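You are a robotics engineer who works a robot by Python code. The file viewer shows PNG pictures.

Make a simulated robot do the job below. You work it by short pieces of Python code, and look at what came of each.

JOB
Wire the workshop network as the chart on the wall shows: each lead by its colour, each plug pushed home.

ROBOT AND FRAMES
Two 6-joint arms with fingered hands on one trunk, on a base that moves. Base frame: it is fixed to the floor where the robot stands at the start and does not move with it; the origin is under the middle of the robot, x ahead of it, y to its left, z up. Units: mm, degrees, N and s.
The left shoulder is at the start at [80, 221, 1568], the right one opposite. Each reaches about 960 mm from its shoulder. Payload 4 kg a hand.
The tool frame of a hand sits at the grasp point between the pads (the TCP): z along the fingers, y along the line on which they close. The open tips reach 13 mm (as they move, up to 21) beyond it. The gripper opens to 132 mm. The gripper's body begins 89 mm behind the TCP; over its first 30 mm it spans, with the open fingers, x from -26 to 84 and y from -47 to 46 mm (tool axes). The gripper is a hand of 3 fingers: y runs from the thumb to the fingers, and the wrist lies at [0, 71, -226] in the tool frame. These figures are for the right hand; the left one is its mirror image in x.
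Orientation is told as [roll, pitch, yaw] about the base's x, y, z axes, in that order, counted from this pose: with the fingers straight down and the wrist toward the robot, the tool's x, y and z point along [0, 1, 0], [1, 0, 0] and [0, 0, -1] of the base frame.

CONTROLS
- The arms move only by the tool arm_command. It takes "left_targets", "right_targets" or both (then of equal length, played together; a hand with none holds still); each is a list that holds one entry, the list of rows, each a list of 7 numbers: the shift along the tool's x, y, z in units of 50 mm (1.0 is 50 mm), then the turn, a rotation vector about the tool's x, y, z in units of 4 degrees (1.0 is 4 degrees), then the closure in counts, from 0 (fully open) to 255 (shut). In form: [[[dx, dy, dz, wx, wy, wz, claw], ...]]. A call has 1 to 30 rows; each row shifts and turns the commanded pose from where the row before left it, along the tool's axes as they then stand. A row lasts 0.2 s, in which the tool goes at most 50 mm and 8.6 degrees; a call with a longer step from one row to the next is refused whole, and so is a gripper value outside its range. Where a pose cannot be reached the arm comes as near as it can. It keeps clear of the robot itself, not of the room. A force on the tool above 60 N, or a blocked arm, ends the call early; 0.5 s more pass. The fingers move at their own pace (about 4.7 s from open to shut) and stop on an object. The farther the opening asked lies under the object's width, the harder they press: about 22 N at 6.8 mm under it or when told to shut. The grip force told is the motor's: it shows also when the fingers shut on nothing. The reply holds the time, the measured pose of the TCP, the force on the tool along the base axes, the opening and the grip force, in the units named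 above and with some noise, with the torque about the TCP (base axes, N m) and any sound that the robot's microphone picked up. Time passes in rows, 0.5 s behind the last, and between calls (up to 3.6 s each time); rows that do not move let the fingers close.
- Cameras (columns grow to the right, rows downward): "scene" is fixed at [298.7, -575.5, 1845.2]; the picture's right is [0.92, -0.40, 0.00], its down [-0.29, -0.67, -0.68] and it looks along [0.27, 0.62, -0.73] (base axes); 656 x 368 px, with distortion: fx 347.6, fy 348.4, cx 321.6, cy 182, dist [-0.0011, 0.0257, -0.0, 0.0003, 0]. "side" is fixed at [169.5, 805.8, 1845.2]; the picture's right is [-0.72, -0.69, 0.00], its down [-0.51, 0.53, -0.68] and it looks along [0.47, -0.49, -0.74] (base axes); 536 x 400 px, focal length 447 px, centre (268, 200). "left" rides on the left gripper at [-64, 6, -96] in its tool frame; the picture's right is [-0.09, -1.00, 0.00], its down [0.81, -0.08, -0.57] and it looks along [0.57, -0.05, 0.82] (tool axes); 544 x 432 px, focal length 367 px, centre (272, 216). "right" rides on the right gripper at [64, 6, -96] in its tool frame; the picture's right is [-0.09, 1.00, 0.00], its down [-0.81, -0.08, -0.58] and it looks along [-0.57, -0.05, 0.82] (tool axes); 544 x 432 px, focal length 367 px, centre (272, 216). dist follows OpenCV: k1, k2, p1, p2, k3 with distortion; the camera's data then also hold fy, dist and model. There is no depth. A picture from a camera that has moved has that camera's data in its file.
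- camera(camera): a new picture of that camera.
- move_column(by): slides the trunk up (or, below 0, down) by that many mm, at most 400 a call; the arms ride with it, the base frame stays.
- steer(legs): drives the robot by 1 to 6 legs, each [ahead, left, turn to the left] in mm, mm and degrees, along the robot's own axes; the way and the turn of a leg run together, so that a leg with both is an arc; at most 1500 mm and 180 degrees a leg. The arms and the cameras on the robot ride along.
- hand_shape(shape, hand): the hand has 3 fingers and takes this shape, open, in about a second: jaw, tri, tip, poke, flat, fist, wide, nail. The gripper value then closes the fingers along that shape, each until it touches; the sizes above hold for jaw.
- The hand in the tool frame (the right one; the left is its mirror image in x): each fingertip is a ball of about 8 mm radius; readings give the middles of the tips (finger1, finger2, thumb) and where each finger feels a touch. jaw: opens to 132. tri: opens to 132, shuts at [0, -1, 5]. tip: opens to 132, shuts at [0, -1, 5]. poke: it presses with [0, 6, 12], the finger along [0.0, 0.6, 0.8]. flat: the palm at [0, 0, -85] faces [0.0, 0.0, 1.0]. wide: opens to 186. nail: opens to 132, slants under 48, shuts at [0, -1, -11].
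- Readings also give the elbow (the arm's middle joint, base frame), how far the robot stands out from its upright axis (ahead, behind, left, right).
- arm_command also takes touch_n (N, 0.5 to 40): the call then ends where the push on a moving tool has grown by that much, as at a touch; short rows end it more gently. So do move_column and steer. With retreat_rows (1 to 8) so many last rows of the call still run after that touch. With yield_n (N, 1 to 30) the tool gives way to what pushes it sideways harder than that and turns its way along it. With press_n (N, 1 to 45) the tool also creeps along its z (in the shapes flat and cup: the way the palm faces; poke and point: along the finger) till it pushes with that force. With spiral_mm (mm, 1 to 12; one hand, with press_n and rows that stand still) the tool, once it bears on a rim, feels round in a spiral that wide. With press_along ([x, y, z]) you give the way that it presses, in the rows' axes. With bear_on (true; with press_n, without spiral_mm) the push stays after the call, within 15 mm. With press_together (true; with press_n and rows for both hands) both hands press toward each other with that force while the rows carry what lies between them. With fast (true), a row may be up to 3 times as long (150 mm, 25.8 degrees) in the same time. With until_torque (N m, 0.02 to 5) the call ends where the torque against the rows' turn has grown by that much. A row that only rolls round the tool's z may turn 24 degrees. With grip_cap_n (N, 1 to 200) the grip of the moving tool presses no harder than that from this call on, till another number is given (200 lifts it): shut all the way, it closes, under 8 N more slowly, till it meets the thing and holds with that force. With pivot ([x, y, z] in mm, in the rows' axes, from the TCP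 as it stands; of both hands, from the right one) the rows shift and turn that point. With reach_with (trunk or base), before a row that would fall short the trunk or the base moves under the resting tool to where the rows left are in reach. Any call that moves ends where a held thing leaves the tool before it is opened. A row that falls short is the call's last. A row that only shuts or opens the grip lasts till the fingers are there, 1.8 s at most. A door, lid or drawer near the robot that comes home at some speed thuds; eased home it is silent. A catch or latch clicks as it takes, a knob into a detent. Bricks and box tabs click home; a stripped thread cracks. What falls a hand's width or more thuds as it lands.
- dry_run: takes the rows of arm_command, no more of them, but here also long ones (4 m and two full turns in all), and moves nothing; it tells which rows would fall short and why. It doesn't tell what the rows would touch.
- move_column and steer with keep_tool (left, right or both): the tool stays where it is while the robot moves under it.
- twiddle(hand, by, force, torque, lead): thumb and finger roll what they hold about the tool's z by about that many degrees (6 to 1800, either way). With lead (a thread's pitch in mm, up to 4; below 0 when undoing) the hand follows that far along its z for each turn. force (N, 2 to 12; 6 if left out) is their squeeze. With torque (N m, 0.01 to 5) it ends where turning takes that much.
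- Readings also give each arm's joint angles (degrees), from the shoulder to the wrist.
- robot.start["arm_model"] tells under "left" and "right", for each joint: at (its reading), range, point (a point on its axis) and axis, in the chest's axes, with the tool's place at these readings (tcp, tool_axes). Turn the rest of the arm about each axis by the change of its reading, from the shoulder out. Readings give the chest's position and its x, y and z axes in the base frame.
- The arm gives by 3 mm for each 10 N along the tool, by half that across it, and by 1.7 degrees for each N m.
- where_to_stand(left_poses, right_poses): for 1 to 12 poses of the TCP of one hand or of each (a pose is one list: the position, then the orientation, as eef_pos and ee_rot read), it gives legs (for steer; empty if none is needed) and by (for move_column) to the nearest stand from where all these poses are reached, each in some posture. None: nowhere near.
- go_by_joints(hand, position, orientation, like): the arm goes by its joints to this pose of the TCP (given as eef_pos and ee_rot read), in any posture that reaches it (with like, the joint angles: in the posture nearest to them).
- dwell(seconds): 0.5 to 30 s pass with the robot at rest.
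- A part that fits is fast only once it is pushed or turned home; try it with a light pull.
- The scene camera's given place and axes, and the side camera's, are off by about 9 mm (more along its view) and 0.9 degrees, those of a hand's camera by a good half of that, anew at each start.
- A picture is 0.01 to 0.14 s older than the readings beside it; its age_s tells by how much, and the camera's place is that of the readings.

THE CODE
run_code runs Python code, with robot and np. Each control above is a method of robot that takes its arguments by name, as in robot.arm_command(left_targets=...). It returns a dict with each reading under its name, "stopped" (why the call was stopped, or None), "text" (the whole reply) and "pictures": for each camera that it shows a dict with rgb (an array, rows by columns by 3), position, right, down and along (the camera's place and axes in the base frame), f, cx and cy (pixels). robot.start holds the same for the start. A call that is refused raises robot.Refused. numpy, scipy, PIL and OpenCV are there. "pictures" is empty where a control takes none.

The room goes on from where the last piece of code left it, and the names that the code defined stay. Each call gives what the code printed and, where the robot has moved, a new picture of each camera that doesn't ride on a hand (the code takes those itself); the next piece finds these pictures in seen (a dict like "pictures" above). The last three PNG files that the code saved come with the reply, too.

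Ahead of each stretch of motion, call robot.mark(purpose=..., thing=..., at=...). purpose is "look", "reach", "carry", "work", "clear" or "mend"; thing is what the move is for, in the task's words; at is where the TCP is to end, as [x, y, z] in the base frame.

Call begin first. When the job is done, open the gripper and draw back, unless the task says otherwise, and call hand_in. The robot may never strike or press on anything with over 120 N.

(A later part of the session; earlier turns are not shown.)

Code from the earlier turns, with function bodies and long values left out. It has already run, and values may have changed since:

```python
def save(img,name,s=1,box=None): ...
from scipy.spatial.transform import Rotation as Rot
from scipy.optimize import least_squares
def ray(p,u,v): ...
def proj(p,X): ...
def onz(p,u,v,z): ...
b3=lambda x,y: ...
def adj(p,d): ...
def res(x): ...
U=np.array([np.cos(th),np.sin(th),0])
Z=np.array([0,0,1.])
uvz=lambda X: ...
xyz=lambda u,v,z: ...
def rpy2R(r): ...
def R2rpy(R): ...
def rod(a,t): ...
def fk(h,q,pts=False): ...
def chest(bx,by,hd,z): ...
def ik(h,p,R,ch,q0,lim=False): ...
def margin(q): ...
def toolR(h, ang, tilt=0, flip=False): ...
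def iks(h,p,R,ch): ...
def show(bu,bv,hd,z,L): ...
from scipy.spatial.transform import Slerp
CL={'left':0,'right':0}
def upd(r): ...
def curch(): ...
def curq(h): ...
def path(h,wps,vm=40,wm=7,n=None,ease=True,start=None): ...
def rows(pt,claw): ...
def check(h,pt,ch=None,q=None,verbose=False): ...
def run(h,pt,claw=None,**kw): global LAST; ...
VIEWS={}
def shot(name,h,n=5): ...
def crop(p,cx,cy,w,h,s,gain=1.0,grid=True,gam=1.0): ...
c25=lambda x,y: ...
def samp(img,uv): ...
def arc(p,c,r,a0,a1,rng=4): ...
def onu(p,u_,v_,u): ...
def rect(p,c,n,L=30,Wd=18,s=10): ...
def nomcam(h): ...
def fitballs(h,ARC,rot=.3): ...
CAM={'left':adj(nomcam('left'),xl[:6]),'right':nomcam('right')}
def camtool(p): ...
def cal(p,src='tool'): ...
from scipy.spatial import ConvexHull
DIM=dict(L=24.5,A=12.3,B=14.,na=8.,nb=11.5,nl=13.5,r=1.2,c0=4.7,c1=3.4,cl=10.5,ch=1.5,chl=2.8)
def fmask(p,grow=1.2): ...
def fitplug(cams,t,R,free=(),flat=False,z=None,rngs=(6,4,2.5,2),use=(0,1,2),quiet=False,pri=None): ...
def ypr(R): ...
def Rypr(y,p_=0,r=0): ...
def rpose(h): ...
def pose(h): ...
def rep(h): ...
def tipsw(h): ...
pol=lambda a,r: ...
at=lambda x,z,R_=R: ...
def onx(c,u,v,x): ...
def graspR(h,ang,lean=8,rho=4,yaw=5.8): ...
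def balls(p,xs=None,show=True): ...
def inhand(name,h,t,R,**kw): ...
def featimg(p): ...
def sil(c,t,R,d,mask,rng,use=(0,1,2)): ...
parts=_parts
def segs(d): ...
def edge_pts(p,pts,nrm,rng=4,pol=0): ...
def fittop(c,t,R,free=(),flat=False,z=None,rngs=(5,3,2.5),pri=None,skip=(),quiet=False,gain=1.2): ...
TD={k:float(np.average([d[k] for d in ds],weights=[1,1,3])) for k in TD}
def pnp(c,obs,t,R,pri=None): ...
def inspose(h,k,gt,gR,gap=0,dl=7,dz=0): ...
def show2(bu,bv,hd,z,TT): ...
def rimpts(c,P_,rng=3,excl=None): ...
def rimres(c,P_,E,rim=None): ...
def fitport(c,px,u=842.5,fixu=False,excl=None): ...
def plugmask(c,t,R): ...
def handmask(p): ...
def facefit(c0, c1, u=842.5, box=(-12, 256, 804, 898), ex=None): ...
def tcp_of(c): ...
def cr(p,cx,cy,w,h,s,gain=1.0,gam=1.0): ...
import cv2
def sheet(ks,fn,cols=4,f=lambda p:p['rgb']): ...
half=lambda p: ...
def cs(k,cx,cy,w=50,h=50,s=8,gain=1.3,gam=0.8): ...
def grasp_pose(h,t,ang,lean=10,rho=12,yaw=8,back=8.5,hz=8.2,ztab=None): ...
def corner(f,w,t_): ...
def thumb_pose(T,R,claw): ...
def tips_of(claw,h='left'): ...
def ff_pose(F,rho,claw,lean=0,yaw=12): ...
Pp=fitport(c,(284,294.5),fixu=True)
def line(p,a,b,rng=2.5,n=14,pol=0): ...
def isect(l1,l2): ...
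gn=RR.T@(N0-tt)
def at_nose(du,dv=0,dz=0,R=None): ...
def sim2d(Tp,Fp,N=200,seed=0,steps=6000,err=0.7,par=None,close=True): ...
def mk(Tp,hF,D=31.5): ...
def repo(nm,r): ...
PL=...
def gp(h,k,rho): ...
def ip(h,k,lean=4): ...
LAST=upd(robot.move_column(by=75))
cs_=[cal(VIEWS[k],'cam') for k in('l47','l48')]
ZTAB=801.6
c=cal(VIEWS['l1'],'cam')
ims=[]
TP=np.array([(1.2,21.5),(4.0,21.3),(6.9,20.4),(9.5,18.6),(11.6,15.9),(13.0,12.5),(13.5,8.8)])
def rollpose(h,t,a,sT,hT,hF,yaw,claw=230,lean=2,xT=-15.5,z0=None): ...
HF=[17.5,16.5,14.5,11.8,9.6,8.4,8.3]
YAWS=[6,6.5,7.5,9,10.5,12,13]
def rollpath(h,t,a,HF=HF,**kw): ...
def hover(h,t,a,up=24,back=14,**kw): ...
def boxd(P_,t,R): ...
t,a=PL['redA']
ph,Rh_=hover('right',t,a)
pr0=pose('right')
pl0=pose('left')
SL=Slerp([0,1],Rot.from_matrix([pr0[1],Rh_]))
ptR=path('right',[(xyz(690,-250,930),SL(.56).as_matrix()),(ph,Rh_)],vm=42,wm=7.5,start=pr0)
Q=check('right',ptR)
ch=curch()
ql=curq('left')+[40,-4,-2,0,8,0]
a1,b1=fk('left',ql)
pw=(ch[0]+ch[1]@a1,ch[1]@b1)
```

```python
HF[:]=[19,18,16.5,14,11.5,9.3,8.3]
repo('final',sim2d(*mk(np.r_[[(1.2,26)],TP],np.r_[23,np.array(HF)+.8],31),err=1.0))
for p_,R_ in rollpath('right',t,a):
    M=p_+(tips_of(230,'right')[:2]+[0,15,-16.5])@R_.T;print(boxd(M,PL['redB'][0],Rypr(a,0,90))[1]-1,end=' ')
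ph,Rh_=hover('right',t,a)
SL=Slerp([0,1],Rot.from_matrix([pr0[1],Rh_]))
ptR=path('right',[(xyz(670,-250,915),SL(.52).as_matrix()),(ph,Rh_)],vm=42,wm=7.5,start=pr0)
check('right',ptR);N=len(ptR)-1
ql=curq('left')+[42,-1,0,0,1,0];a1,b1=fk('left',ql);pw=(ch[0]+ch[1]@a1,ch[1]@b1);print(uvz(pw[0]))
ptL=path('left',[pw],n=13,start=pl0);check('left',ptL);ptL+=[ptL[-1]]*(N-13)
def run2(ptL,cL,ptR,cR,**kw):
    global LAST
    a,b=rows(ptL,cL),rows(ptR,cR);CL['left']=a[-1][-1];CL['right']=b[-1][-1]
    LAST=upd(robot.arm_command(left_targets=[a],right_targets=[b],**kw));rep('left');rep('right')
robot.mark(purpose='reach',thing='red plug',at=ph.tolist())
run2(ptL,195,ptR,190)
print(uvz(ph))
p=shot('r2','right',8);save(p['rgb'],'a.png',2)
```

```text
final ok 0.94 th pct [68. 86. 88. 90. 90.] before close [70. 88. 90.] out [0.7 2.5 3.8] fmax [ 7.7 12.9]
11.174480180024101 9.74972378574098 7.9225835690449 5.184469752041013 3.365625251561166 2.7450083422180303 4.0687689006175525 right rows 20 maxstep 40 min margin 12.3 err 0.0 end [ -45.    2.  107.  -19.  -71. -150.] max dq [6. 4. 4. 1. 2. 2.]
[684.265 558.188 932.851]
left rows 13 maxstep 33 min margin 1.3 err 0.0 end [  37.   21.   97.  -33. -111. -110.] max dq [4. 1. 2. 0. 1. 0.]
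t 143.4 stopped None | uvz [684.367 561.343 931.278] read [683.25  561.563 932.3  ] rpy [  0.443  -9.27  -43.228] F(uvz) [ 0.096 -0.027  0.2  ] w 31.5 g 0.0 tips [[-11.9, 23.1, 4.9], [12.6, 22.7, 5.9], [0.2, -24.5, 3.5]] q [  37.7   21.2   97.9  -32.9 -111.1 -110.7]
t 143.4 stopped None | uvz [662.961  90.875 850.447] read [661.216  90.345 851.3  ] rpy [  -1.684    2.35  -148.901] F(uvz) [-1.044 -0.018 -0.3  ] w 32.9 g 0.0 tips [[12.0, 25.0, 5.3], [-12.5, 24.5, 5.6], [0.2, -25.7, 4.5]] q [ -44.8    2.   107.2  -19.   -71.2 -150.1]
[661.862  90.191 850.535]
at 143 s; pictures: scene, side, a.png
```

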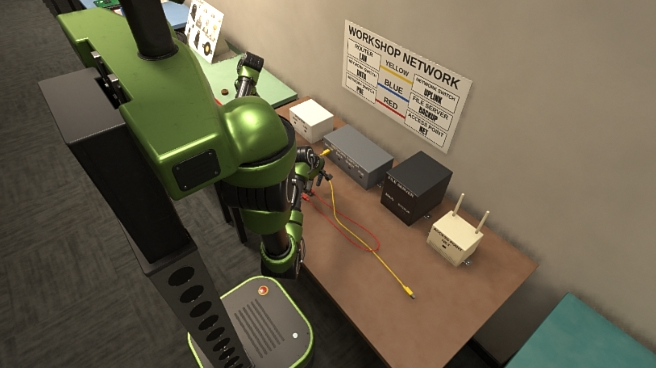

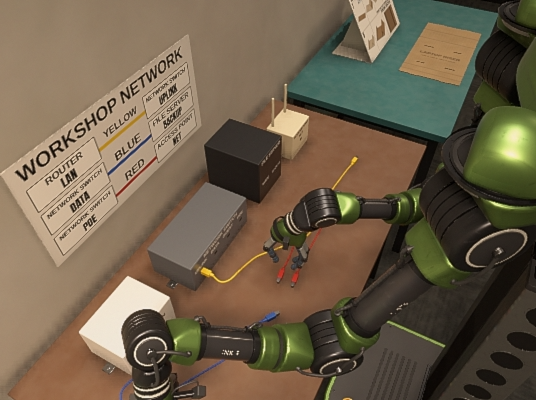

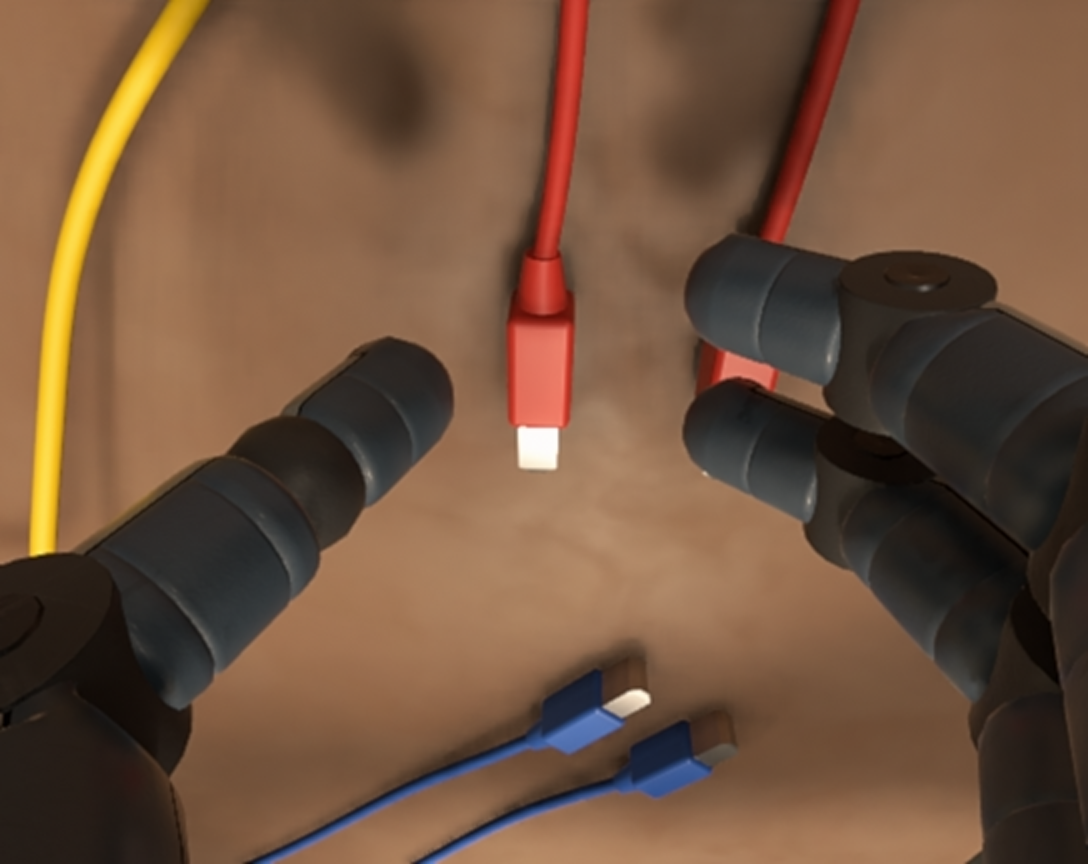

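```python
ARCR=[]
def addarc(k,i,cx,cy,r,a0,a1):
    p=VIEWS[k];x=np.array([cx,cy,r],float)
    for rng in(4,2.5):
        e=arc(p,x[:2],x[2],a0,a1,rng)
        x=least_squares(lambda x:np.r_[(np.linalg.norm(e-x[:2],axis=1)-x[2])/.3,(x[2]-r)/1],x,loss='cauchy').x
    res_=np.linalg.norm(e-x[:2],axis=1)-x[2];e=e[abs(res_)<.8];print(k,i,x,len(e),res_.std().round(2));ARCR.append((k,i,e))
addarc('r2',0,369.5,145,27,100,240);addarc('r2',1,365,215,23.5,120,235);addarc('r2',2,201,197,25.5,-60,45)
addarc('r1',2,45,213,26,-90,20);addarc('r1',1,526,203,24.5,165,260);addarc('r1',0,551,131,28,140,230)
xr=fitballs('right',ARCR,.3)
xr2=fitballs('right',ARCR,.6)
for k,fn in(('r2','a.png'),('r1','b.png')):
    im=crop(VIEWS[k],272,190,544,180,3,1.8,grid=False);x0,y0,s=crop.o
    for kk,i,e in ARCR:
        if kk==k:
            for q in e: cv2.circle(im,tuple(map(int,(q-[x0,y0])*s)),2,(255,0,0),-1)
    save(im,fn)
```

```text
r2 0 [371.371 147.89   29.186] 14 0.24
r2 1 [365.006 215.56   23.727] 14 0.22
r2 2 [197.033 200.03   30.075] 14 0.16
r1 2 [ 42.748 214.694  29.731] 13 0.3
r1 1 [526.273 203.663  24.992] 14 0.32
r1 0 [549.792 133.572  26.66 ] 14 0.16
[-6.099 -9.718 -1.261 -2.445  1.479 -0.785  6.402 -3.68  -1.09   6.283  3.234 -0.1   -5.186  0.485  1.253 -1.089] 1007.651095913536 [0.589 0.457 0.441 0.162 0.295 0.129 0.071]
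[-13.482 -11.718  -4.705  -3.285   5.468  -1.134   6.524  -3.179  -0.847   5.741   3.266  -0.175  -5.368  -0.001   1.097  -0.343] 936.8240749548976 [1.063 0.511 0.602 0.19  0.56  0.142 0.074]
at 143 s; pictures: a.png, b.png
```

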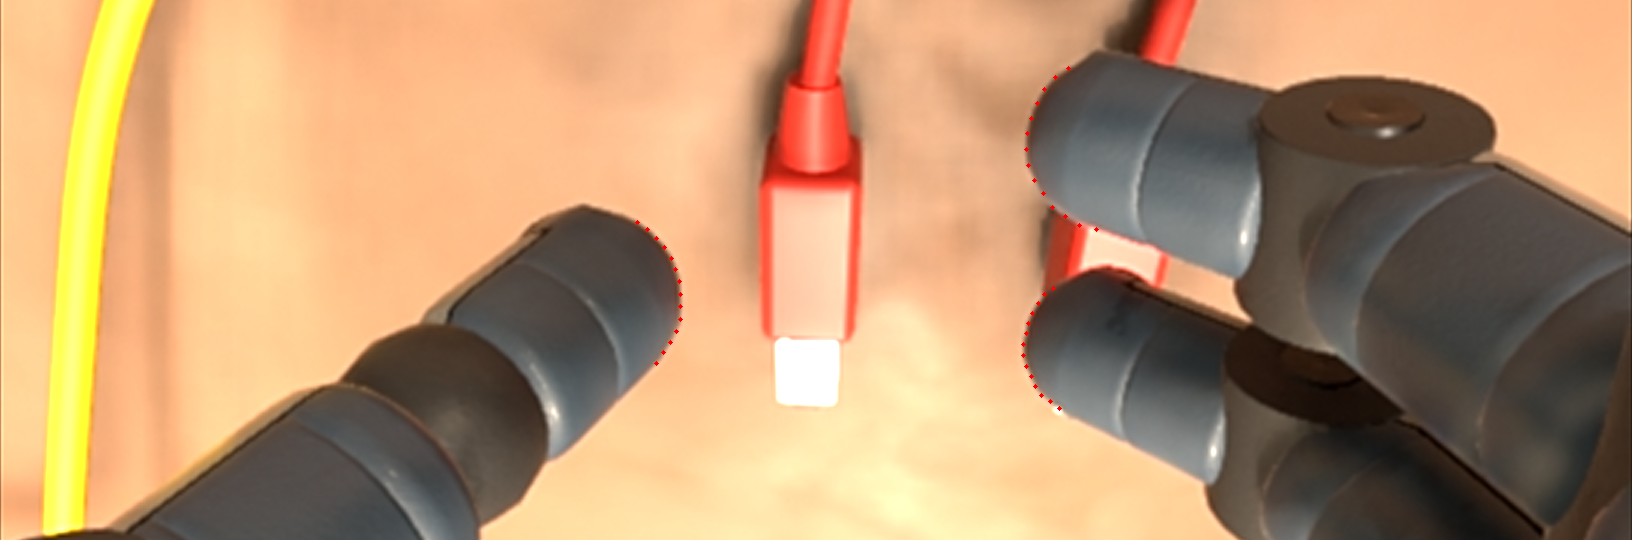

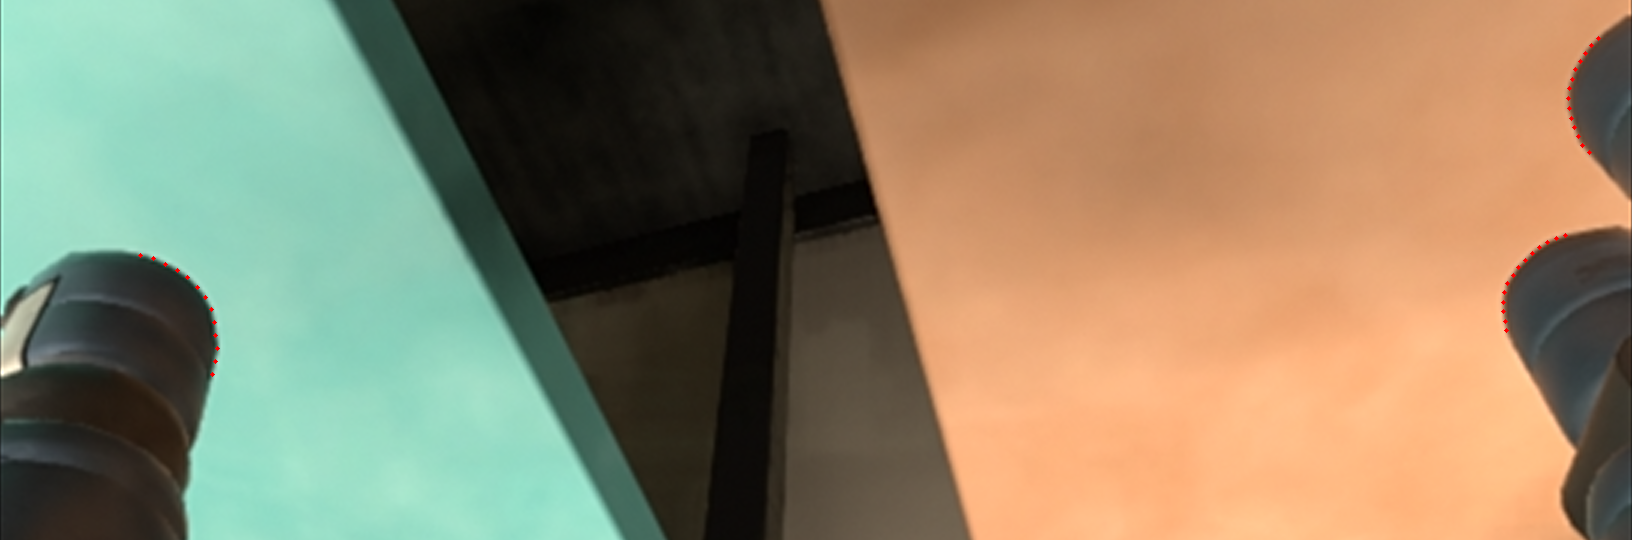

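```python
for k in('r1','r2'):
    print(VIEWS[k]['tips'].tolist(),proj(nomcam('right'),VIEWS[k]['tips']),VIEWS[k]['f'],VIEWS[k]['cx'],VIEWS[k]['cy'])
print(proj(CAM['left'],VIEWS['l48']['tips']),proj(nomcam('left'),VIEWS['l48']['tips']))
tt,RR=rpose('right');p=VIEWS['r2'];print(RR.T@(p['position']-tt),RR.T@p['right'],RR.T@p['down'],RR.T@p['along'])
a=crop(VIEWS['l38'],272,216,544,432,1.5,1.6);b=crop(VIEWS['r2'],272,216,544,432,1.5,1.6,grid=False)[:,::-1]
save(np.hstack([a,b]),'a.png')
a=crop(VIEWS['l1'],272,216,544,432,1.5,1.6);b=crop(VIEWS['r1'],272,216,544,432,1.5,1.6,grid=False)[:,::-1]
save(np.hstack([a,b]),'b.png')
```

```text
[[12.4, 73.8, 4.9], [-12.9, 74.0, 4.3], [0.2, -75.5, 4.4]] [[516.38  144.089]
 [496.079 215.06 ]
 [ 46.865 217.104]] 367.4 272.0 216.0
[[12.0, 25.0, 5.3], [-12.5, 24.5, 5.6], [0.2, -25.7, 4.5]] [[349.774 158.664]
 [346.1   222.968]
 [193.42  205.359]] 367.4 272.0 216.0
[[200.877 175.24 ]
 [204.355 237.186]
 [350.148 221.786]] [[200.311 160.081]
 [203.318 223.081]
 [347.225 207.785]]
[ 63.787   4.458 -95.19 ] [-0.093  0.996  0.002] [-0.815 -0.075 -0.574] [-0.572 -0.055  0.819]
at 143 s; pictures: a.png, b.png
```

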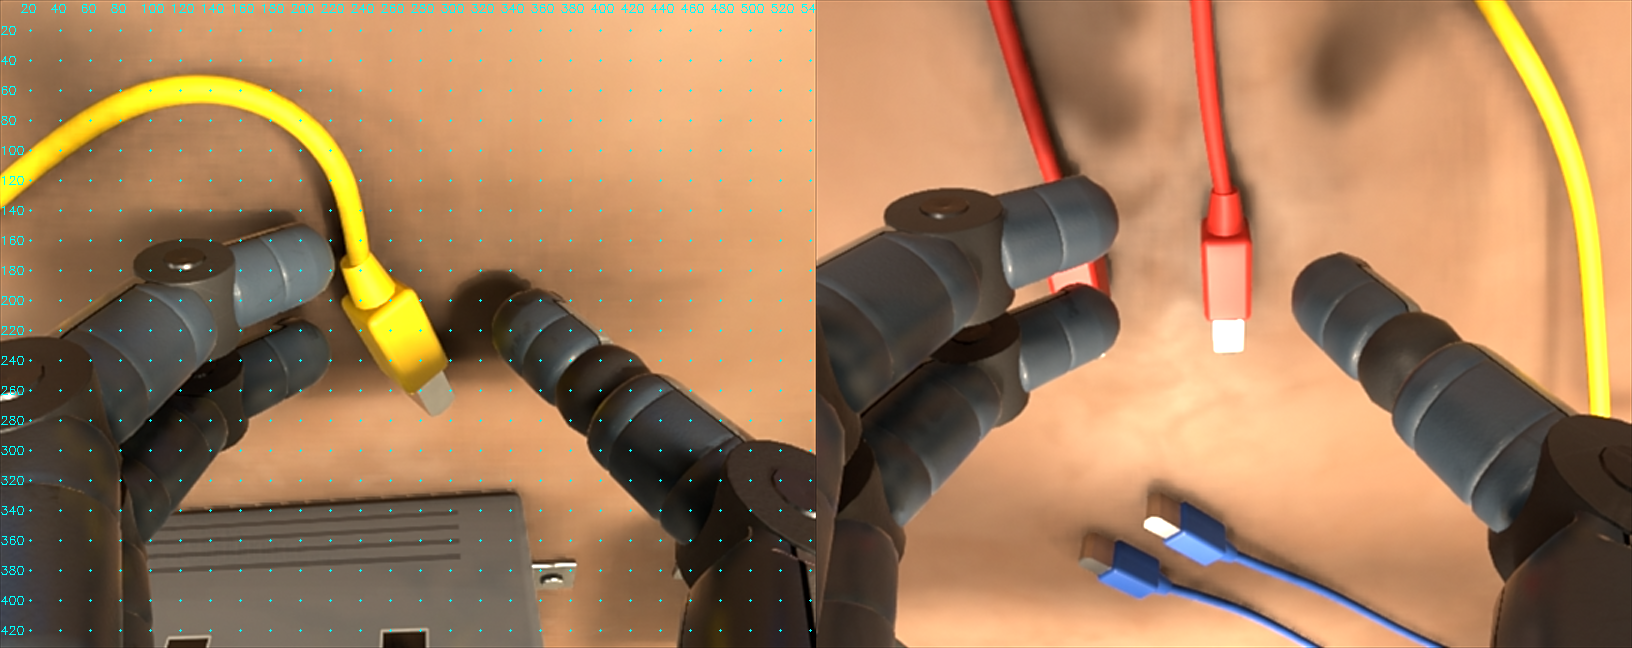

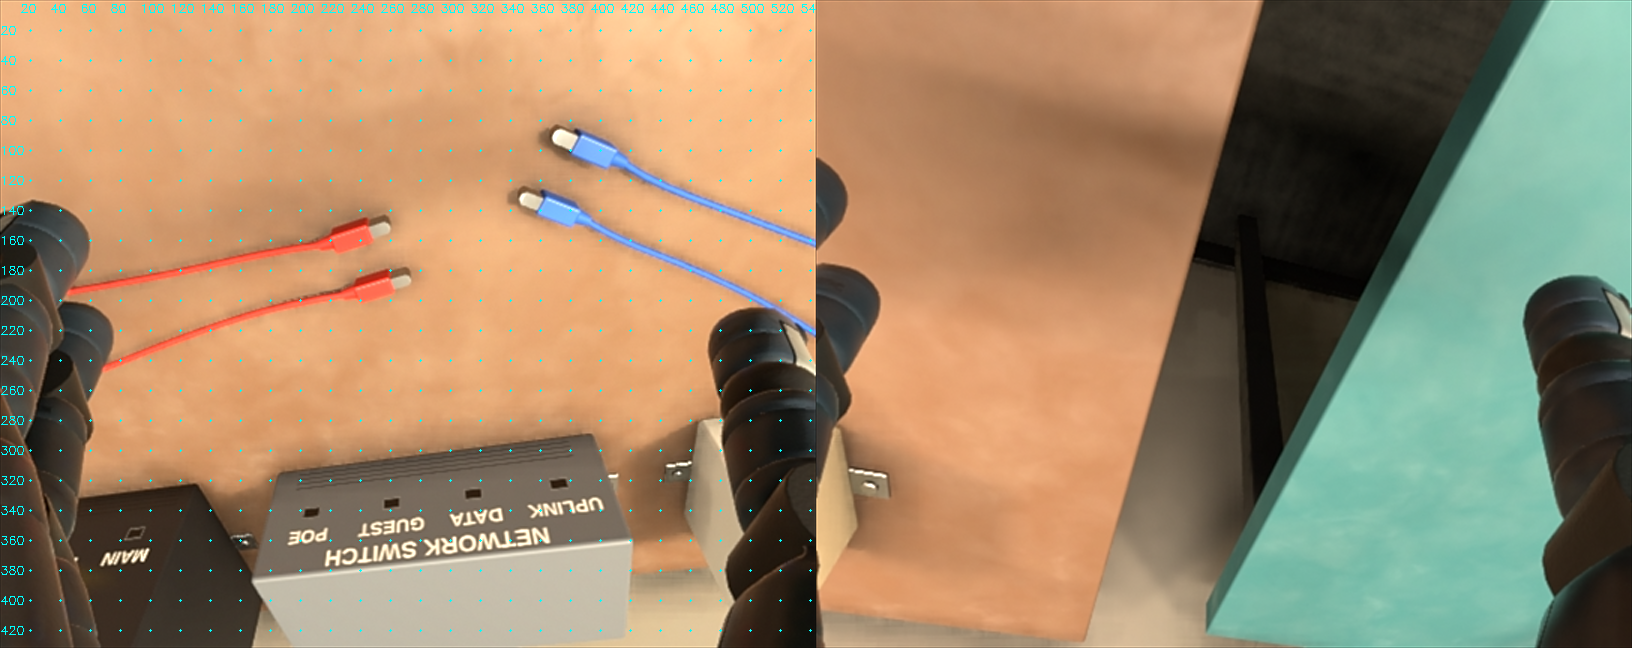

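```python
def fitballs2(h,ARC,x0,rot=.3,extra=None):
    def f(x):
        c=adj(nomcam(h),x[:6]);r=[x[:3]/6,x[3:6]/rot,[(x[6]-7.95)/.1],x[7:]/.45]
        for j,(k,i,e) in enumerate(ARC):
            X=VIEWS[k]['tips'][i]+np.r_[0,x[7+2*j:9+2*j]];X[0]=(11.9,-12.1,0.1)[i]
            r.append([(np.linalg.norm(np.cross(X-c['position'],ray(c,*q)[1]))-x[6])/.2 for q in e])
        if extra: r.append(extra(c))
        return np.concatenate(r)
    s=least_squares(f,np.r_[x0,7.95,np.zeros(2*len(ARC))])
    print(s.x,s.cost,np.sqrt(np.diag(np.linalg.inv(s.jac.T@s.jac)))[:7]);return s.x
obs=np.array([[370,147],[365,215.5],[201,199],[550,133],[526,203.6],[45,213]]);Xs=np.r_[VIEWS['r2']['tips'],VIEWS['r1']['tips']]
x0=least_squares(lambda x:(proj(adj(nomcam('right'),np.r_[x,0,0,0]),Xs)-obs).ravel(),[0,0,0.]);print(x0.x,x0.fun)
xr=fitballs2('right',ARCR,np.r_[x0.x,0,0,0])
CAM['right']=adj(nomcam('right'),xr[:6]);print(CAM['right'])
h='right';p=VIEWS['r2'];c=cal(p,'cam');ims=[]
for k,col in(('redA','red'),('blueA','blue'),('blueB','blue')):
    COL=col;t,a=PL[k];print(k,'prior',uvz(t),a)
    t1,R1,d=fitplug([c],t,Rypr(a,0,90),flat=True,z=809.4,rngs=(10,7,5,3,2));ims.append(fitplug.im[150:750,100:620])
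    fitplug([c],t1,R1,flat=True,rngs=(3,2))
    if k=='redA':
        t2,R2,d=fittop(c,t1,R1,flat=True,z=810.1);fittop(c,t2,R2,flat=True);save(fittop.im,'b.png')
save(np.hstack(ims),'a.png')
```

```text
[-5.774 -4.763  5.169] [ 0.51  -0.025 -0.918  1.433  0.731 -1.191  0.636 -2.089 -1.223  4.707  0.083 -2.486]
[-6.689 -5.18   7.592 -0.134 -0.226  0.28   8.137 -0.585 -0.717  0.176  0.248 -0.317 -0.341  0.245  0.228  0.355  0.893  0.154 -0.354] 24.919959124780696 [0.508 0.619 0.515 0.236 0.289 0.145 0.072]
{'position': array([ 57.311,   0.82 , -88.408]), 'right': array([-0.097,  0.995, -0.004]), 'along': array([-0.576, -0.053,  0.816]), 'down': array([-0.811, -0.082, -0.579]), 'f': 367.4, 'cx': 272.0, 'cy': 216.0}
redA prior [664.778 122.35  809.399] 114.96482442065539
plug uvz [664.486 122.531 809.409] ypr [113.752  -0.     89.993] {} med res 0.21 px n 213 sd [0.031 0.047 0.022 0.02  0.021 0.072]
plug uvz [664.392 121.73  810.456] ypr [114.445  -0.001  89.994] {} med res 0.13 px n 193 sd [0.094 0.197 0.284 0.02  0.02  0.081]
plug uvz [664.489 122.454 810.093] ypr [114.224   0.002  89.993] {} res 0.38 sd [0.048 0.054 0.022 0.01  0.01  0.207]
plug uvz [664.087 127.975 802.952] ypr [114.512   0.001  89.993] {} res 0.47 sd [0.1   0.215 0.353 0.01  0.01  0.36 ]
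blueA prior [626.258 225.185 809.399] -106.59050106405384
plug uvz [625.89  222.347 809.399] ypr [-106.511   -0.003   89.999] {} med res 0.32 px n 125 sd [0.061 0.118 0.022 0.02  0.02  0.312]
plug uvz [624.709 227.002 806.462] ypr [-106.455    0.      89.999] {} med res 0.30 px n 101 sd [0.309 0.522 0.381 0.02  0.02  0.248]
blueB prior [592.65  246.329 809.399] -106.51458831962464
plug uvz [592.742 242.915 809.387] ypr [-106.674   -0.009   90.   ] {} med res 0.70 px n 116 sd [0.093 0.15  0.023 0.023 0.02  0.363]
plug uvz [587.596 256.302 801.704] ypr [-107.334   -0.006   90.   ] {} med res 0.28 px n 87 sd [0.936 1.246 0.814 0.02  0.02  0.462]
at 143 s; pictures: b.png, a.png
```

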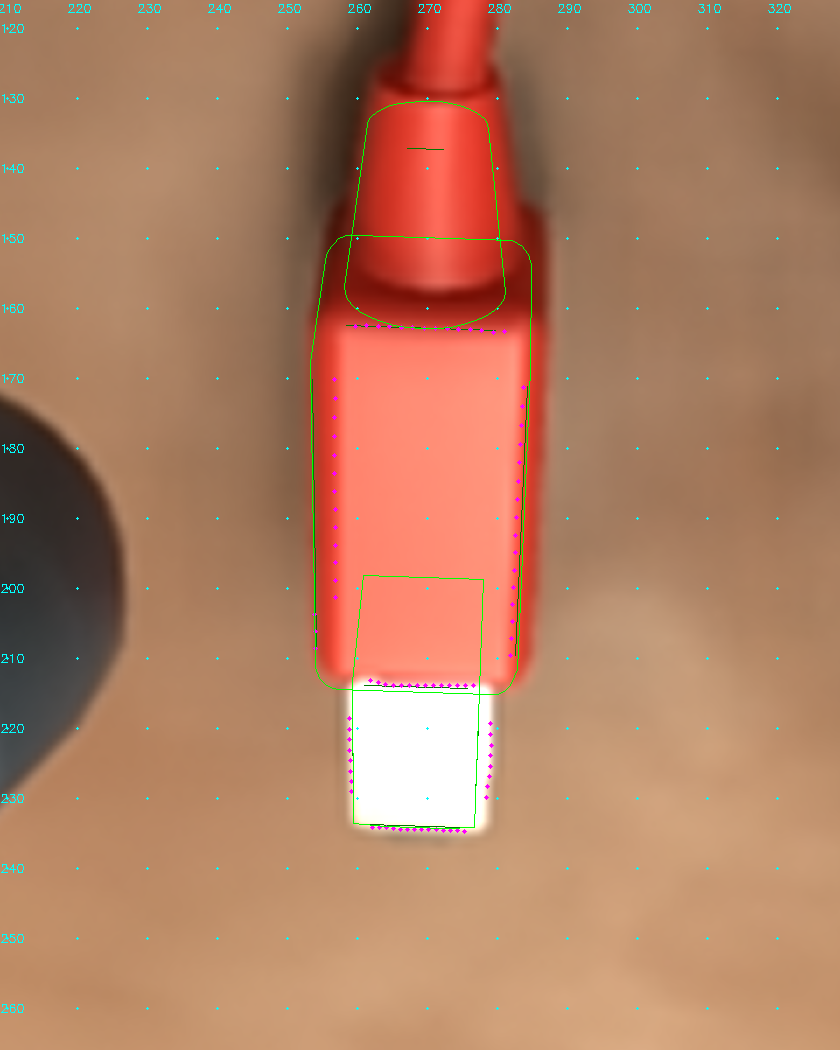

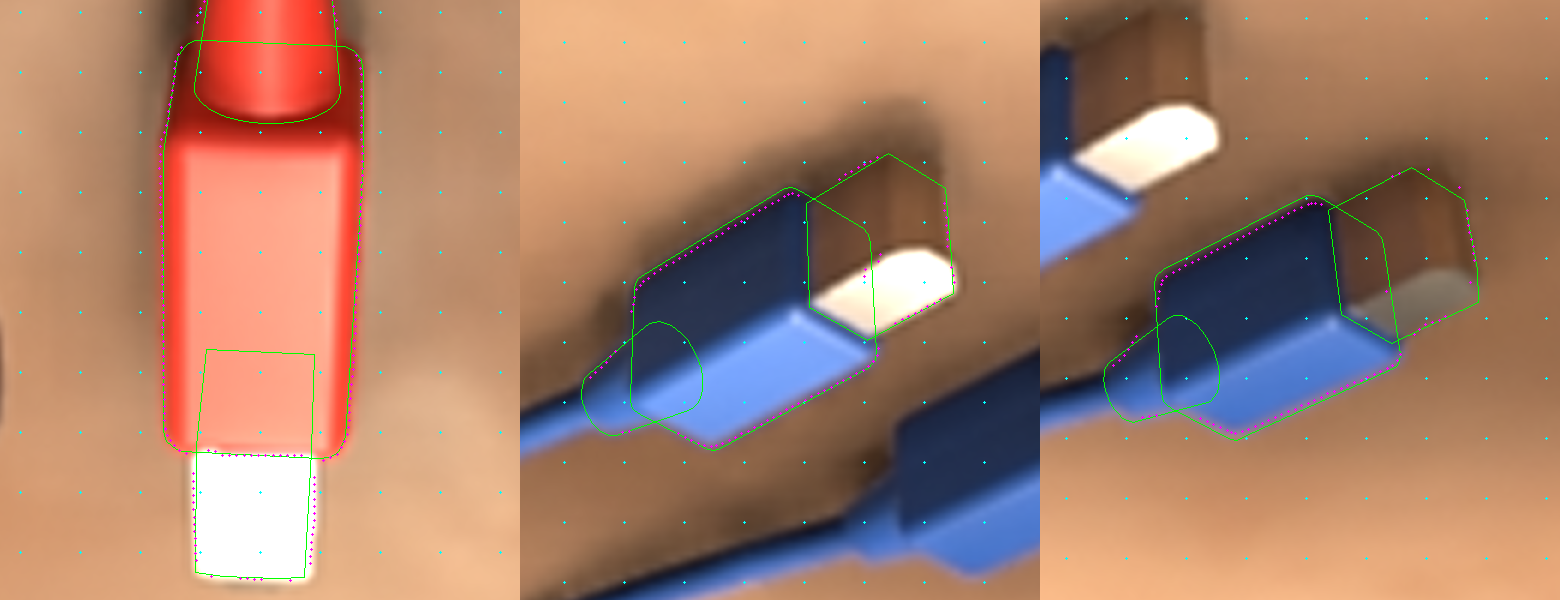

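```python
COL='red'
t,a=PL['redA'];t1,R1,d=fitplug([c],t,Rypr(a,0,90),flat=True,z=809.4,rngs=(5,3,2));tP=t1;aP=114.2
RP_=rollpath(h,tP,aP);n=Rypr(aP)[:,0]
pt=path(h,[(RP_[0][0]+7*Z-1.0*n,RP_[0][1]),RP_[0]],n=6)
check(h,pt)
robot.mark(purpose='reach',thing='red plug',at=RP_[0][0].tolist())
run(h,pt,230);print(uvz(pt[-1][0]),tipsw(h)[:,2]-ZTAB)
p=shot('r3',h,8);c=cal(p,'cam')
t1,R1,d=fitplug([c],tP,Rypr(aP,0,90),z=809.4,rngs=(5,3,2));print((tipsw(h)-t1)@Rypr(aP));save(fitplug.im,'a.png')
```

```text
plug uvz [664.463 122.521 809.408] ypr [113.839  -0.001  89.994] {} med res 0.20 px n 215 sd [0.03  0.045 0.022 0.02  0.021 0.071]
right rows 6 maxstep 7 min margin 21.6 err 0.0 end [ -46.    3.  102.  -21.  -68. -146.] max dq [1. 0. 1. 1. 1. 1.]
t 145.1 stopped None | uvz [657.368 103.629 828.095] read [656.765 103.334 826.9  ] rpy [  -2.036    1.967 -149.552] F(uvz) [ 0.812 -0.436  2.   ] w 13.1 g 0.0 tips [[11.9, 14.9, 4.6], [-12.7, 14.7, 4.3], [0.2, -15.4, 3.5]] q [ -46.4    2.4  103.   -20.6  -68.5 -146.4]
    right_touch [None, None, [0.1, -14.7, 12.9]]
[659.049 104.25  826.535] [20.967 22.147 23.521]
plug uvz [663.797 123.659 809.412] ypr [113.78   -1.916  86.559] {} med res 0.25 px n 205 sd [0.034 0.047 0.023 0.345 0.205 0.076]
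[[-32.121  22.674  13.155]
 [ -7.676  25.19   14.335]
 [-17.247  -6.108  15.709]]
at 145 s; pictures: scene, side, a.png
```

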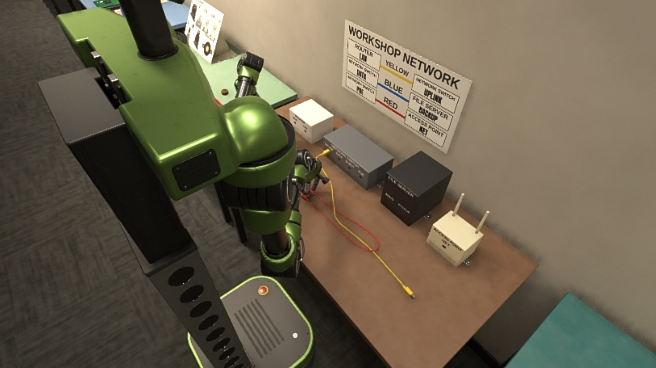

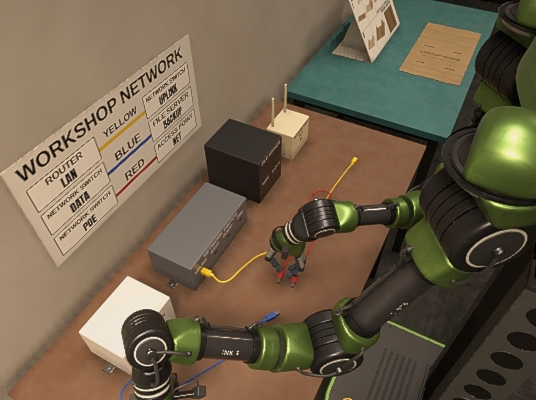

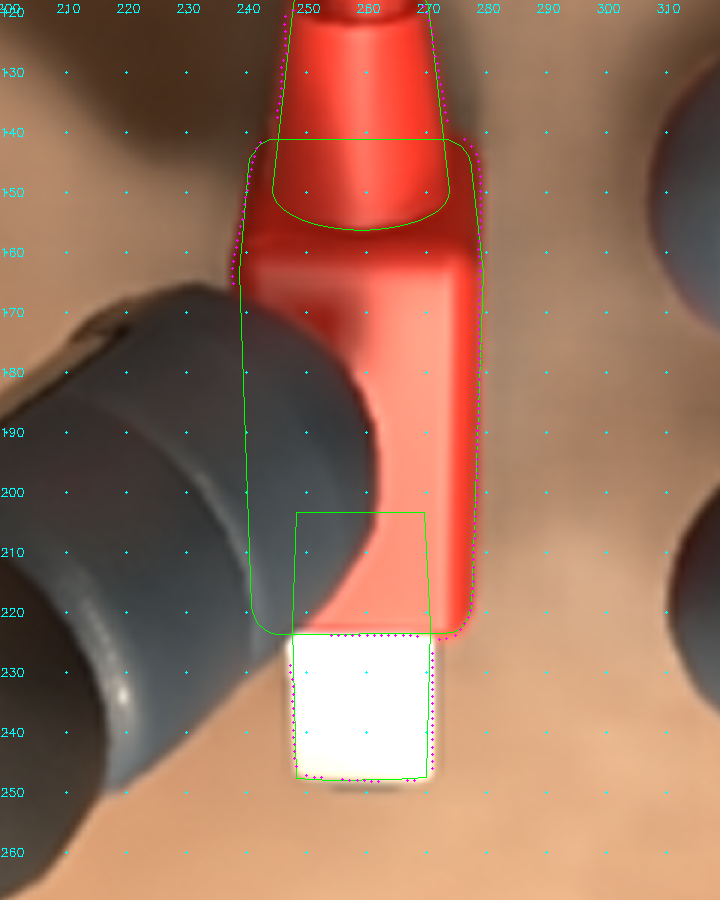

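```python
sg=-1;s_=sg*np.cross(Z,n)
off=[(0,0),(0.1,-1.0),(.3,-1.4),(.5,-1.7),(.7,-1.7),(.9,-1.4),(1,-1.0)]
pt=[(p_+a*s_+b*Z,R_) for (p_,R_),(a,b) in zip(RP_,off)]
robot.mark(purpose='work',thing='red plug: roll it level and grip it',at=pt[-1][0].tolist())
run(h,pt,230);print(uvz(pt[-1][0]),tipsw(h)[:,2]-ZTAB)
p=shot('r4',h,8);c=cal(p,'cam')
save(crop(p,280,195,130,150,6,1.3),'a.png')
```

```text
t 146.8 stopped None | uvz [670.91  104.303 815.741] read [670.994 103.697 815.6  ] rpy [  -2.079   -1.84  -142.848] F(uvz) [0.984 1.282 2.8  ] w 13.2 g 0.0 tips [[11.9, 14.9, 4.6], [-12.8, 14.9, 6.3], [0.4, -16.2, 3.5]] q [ -42.9    5.3   98.3  -12.4  -67.3 -156.7]
    right_touch [None, [-9.9, 8.2, 2.5], [5.2, -15.7, 13.9]]
[673.054 104.506 813.87 ] [ 9.593  8.791 10.11 ]
at 147 s; pictures: scene, side, a.png
```

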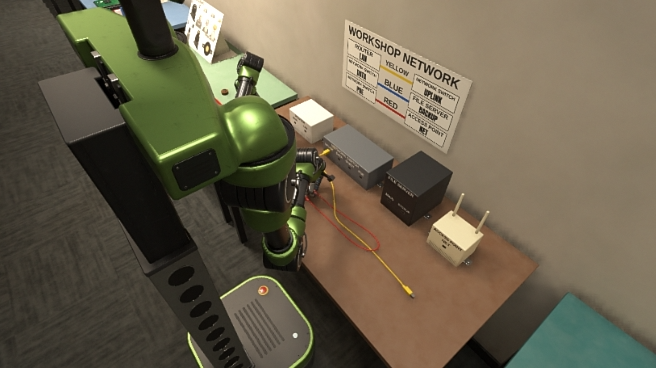

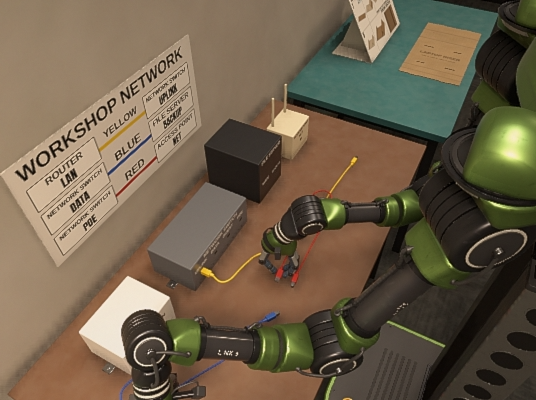

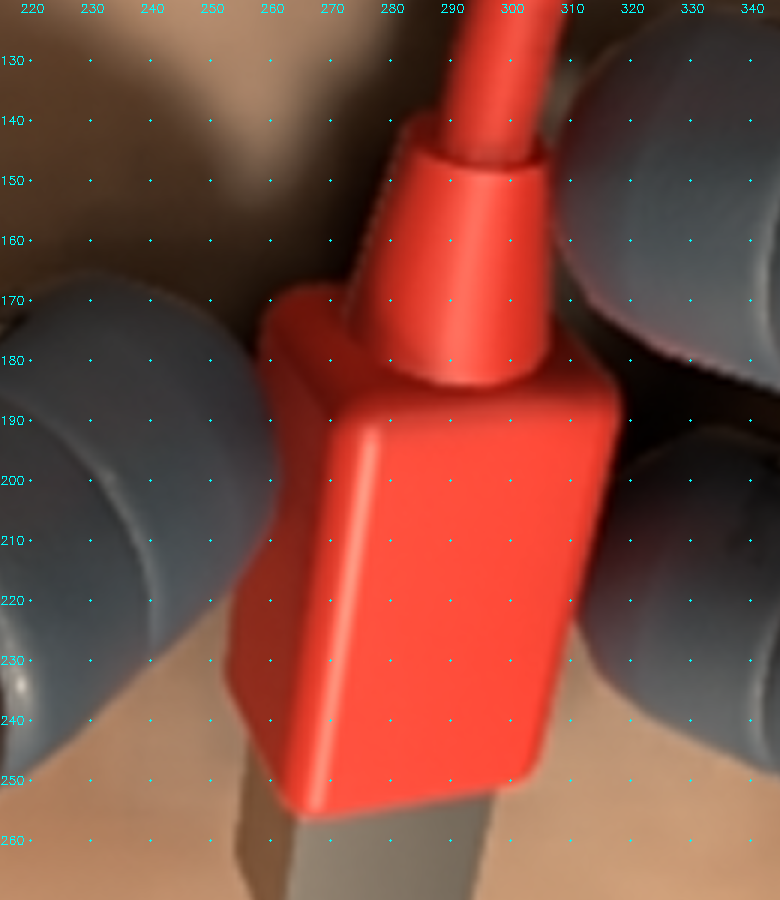

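```python
def corner(f,w,t_): return [(-.5 if f else -24.0),w*7.3,t_*5.75]
X=np.array([corner(0,-1,1),corner(0,1,1),corner(0,-1,-1),corner(1,-1,1),corner(1,1,1),corner(1,-1,-1)])
px=np.array([[273,188.5],[318.5,185.5],[260,168.5],[263.5,256.5],[304.5,249.5],[252.5,233]])
t1,R1=pnp(c,list(zip(X,px)),tP+8*s_,Rypr(aP,0,-20))
t1,R1,d=fitplug([c],t1,R1,rngs=(4,3,2));print((tipsw(h)-t1)@R1)
p0,R0=pose(h)
run(h,[(p0,R0),(p0+0.6*Z,R0),(p0+1.2*Z,R0)],255,grip_cap_n=16)
t1,R1,B,gt,gR=inhand('r5',h,t1,R1);print(gt,gR)
save(fitplug.im,'a.png')
```

```text
pnp [667.619 124.284 811.184] [114.048  -4.353 -17.201] res [-0.349 -0.116  1.165  0.008 -0.46   1.255 -0.599 -1.554  0.874 -0.015 -0.663  0.423]
plug uvz [667.629 123.829 810.999] ypr [114.751   0.174 -31.216] {} med res 0.45 px n 204 sd [0.104 0.136 0.198 0.348 0.489 0.098]
[[-34.484  10.23    6.304]
 [-10.319  15.174   8.447]
 [-16.615 -13.967  -7.692]]
t 147.9 stopped None | uvz [670.863 103.736 815.544] read [670.955 103.189 815.4  ] rpy [  -2.085   -1.914 -142.86 ] F(uvz) [0.286 0.647 0.7  ] w 7.4 g 16.1 tips [[12.3, 10.3, 5.1], [-12.0, 12.2, 6.4], [0.6, -12.8, 4.0]] q [ -42.9    5.3   98.2  -12.4  -67.3 -156.7]
    right_touch [[12.3, 5.9, 6.4], [-10.9, 7.3, 4.8], [0.1, -8.3, 7.5]]
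plug uvz [667.549 118.16  815.448] ypr [118.105  -4.32  -59.109] {} med res 0.94 px n 125 sd [0.13  0.187 0.267 0.637 0.648 0.301]
balls tool [ 11.8    10.888   4.433 -12.1    13.175   3.353   0.    -12.751   2.355] 
balls in plug frame (x,wide,thin) [-28.271   6.543   6.507  -4.984   9.358  11.742 -12.891  -5.013 -11.721]
[-14.626  -2.19    0.555] [[-0.987 -0.113 -0.114]
 [-0.154  0.468  0.87 ]
 [-0.045  0.877 -0.479]]
at 148 s; pictures: scene, side, a.png
```

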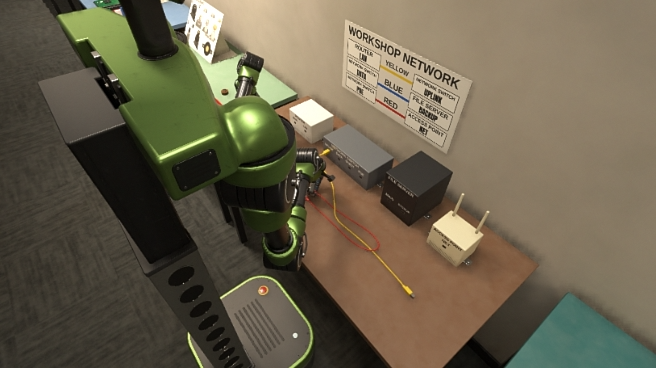

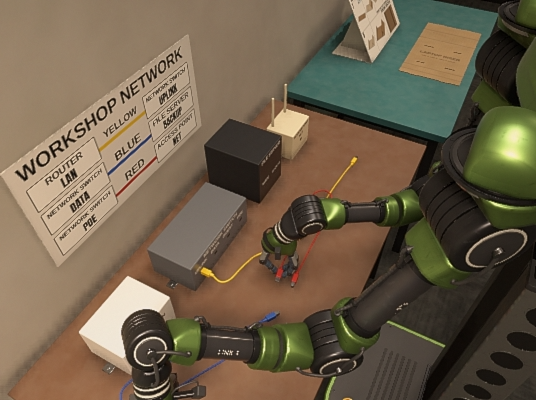

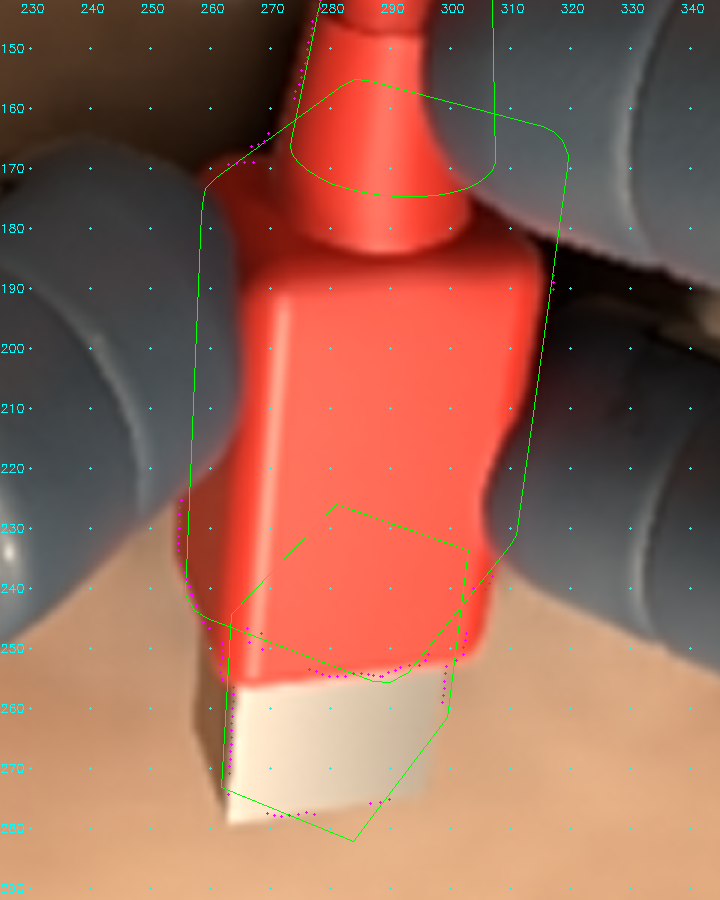

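```python
NL=11.4
def flatsegs(h):
    k=1 if h=='left' else -1   # thumb side
    return {'nf':([NL,-4.5,3.95],[NL,4.5,3.95],14),'nl':([3.5,5.85,3.95],[NL-1,5.85,3.95],9),'nr':([3.5,-5.85,3.95],[NL-1,-5.85,3.95],9),
            'bf':([-.45,-4,5.8],[-.45,4,5.8],14),'br':([-24.1,-5,5.8],[-24.1,5,5.8],12),'cone':([-34.7,-1,3.3],[-34.7,1,3.3],4),
            'ct':([-33,k*3.6,0],[-28,k*4.25,0],6)}
def fitflat(c,t,R,z=None,pitch=None,rngs=(4,2.5,2),skip=(),quiet=False,gain=1.3,pri=None):
    h=c['hand'];mask=fmask(c,.6);SG={k:v for k,v in flatsegs(h).items() if k not in skip};R_=R.copy();rv=np.zeros(3)
    for rng in rngs:
        E={}
        for k,(a,b,n_) in SG.items():
            q=proj(c,t+np.linspace(a,b,n_)@R.T);e=q[-1]-q[0];nr=np.array([e[1],-e[0]])/np.linalg.norm(e)
            pol=np.sign(nr[1]) if k in('br','cone') else 0
            q=np.array([x for x in q if not mask[int(x[1]),int(x[0])]])
            if len(q)<2: continue
            f,g=edge_pts(c,q,np.tile(nr,(len(q),1)),rng,pol);E[k]=f[(g>.15)&(np.linalg.norm(f-q,axis=1)<rng-.15)]
        def un(x): return x[:3],Rot.from_rotvec(np.radians(x[3:6])).as_matrix()@R_
        def f(x):
            tt,RR=un(x);r=[]
            for k,e_ in E.items():
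                q=proj(c,tt+np.array(SG[k][:2])@RR.T);e=q[1]-q[0];d=(e_-q[0])@(np.array([e[1],-e[0]])/np.linalg.norm(e))
                r.append((d-d.mean()*(.7 if k in('br','cone') else 0))/.35 if len(d) else d)
            r.append(x[3:6]/20)
            if z is not None: r.append(np.full(9,(tt[2]-z)/.6))
            if pitch is not None: r.append(np.full(9,(ypr(RR)[1]-pitch)/1.5))
            if pri: r.append(pri(tt,RR))
            return np.concatenate(r)
        s=least_squares(f,np.r_[t,rv],loss='soft_l1');t,R=un(s.x);rv=s.x[3:]
    if not quiet: print('plug uvz',uvz(t),'ypr',ypr(R),'res %.2f'%(np.median(np.abs(s.fun))*.35),'sd',np.sqrt(np.diag(np.linalg.inv(s.jac.T@s.jac))))
    q=proj(c,t-10*R[:,0]);im=crop(c,q[0],q[1],110,160,6,gain);x0,y0,s_=crop.o
    for k,e_ in E.items():
        q=(proj(c,t+np.array(SG[k][:2])@R.T)-[x0,y0])*s_;cv2.line(im,tuple(map(int,q[0])),tuple(map(int,q[1])),(0,120,0),1)
        for a in e_: cv2.circle(im,tuple(map(int,(a-[x0,y0])*s_)),2,(255,0,255),-1)
    for X in parts(DIM):
        q=proj(c,t+X@R.T);cv2.polylines(im,[((q[ConvexHull(q).vertices]-[x0,y0])*s_).astype(np.int32)],True,(0,255,0),1)
    fitflat.im=im;return t,R
p=VIEWS['r5'];c=cal(p,'cam');tt,RR=camtool(p)
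X=[corner(0,-1,1),corner(0,1,1),corner(0,-1,-1),corner(1,-1,1),corner(1,1,1),[NL,-5.85,3.95],[NL,5.85,3.95],[NL,-5.85,-3.95]]
px=[[267.5,188],[315,186],[259,169],[263,256.5],[304.5,251],[263,279.2],[295.7,275.2],[257,262.5]]
t1,R1=pnp(c,list(zip(X,px)),tP+3*s_,Rypr(aP,0,-17))
fitflat(c,t1,R1)
t1,R1=fitflat(c,t1,R1,z=810,pitch=-1);save(fitflat.im,'a.png');print((tipsw(h)-t1)@R1)
gt,gR=RR.T@(t1-tt),RR.T@R1;print(gt,gR)
# same fit on the yellow plug that went in, for comparison
pp=VIEWS['l41'];cc=cal(pp,'cam');t_,R_=camtool(pp)
a1,b1=fitflat(cc,xyz(768.6,234.7,808.6),Rypr(22.8,-1,7.5));print(R_.T@(a1+NL*b1[:,0]-t_),gn)
```

```text
pnp [667.05  124.015 810.735] [116.743  -4.489 -11.552] res [-0.304  0.393  1.397 -0.045 -0.717  1.268 -1.328 -1.796  1.301 -0.515 -0.63  -0.36  -0.084 -0.1    0.333  1.154]
plug uvz [668.053 121.854 813.501] ypr [118.099  -0.601 -14.003] res 0.20 sd [0.35  0.471 0.588 0.418 0.681 0.163]
plug uvz [666.924 124.824 810.306] ypr [118.68   -1.798 -11.538] res 0.18 sd [0.133 0.18  0.218 0.367 0.548 0.139]
[[-34.931   9.064   3.012]
 [-11.169  14.645   3.031]
 [-19.986 -11.737  -0.945]]
[-20.868  -4.215   5.863] [[-0.989 -0.142 -0.034]
 [-0.146  0.961  0.235]
 [-0.     0.237 -0.971]]
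plug uvz [764.365 234.748 813.393] ypr [23.697  0.747  7.957] res 0.17 sd [0.55  0.174 0.606 0.731 0.525 0.147]
[25.254 -5.545  3.217] [29.994 -5.947  7.818]
at 148 s; pictures: a.png
```

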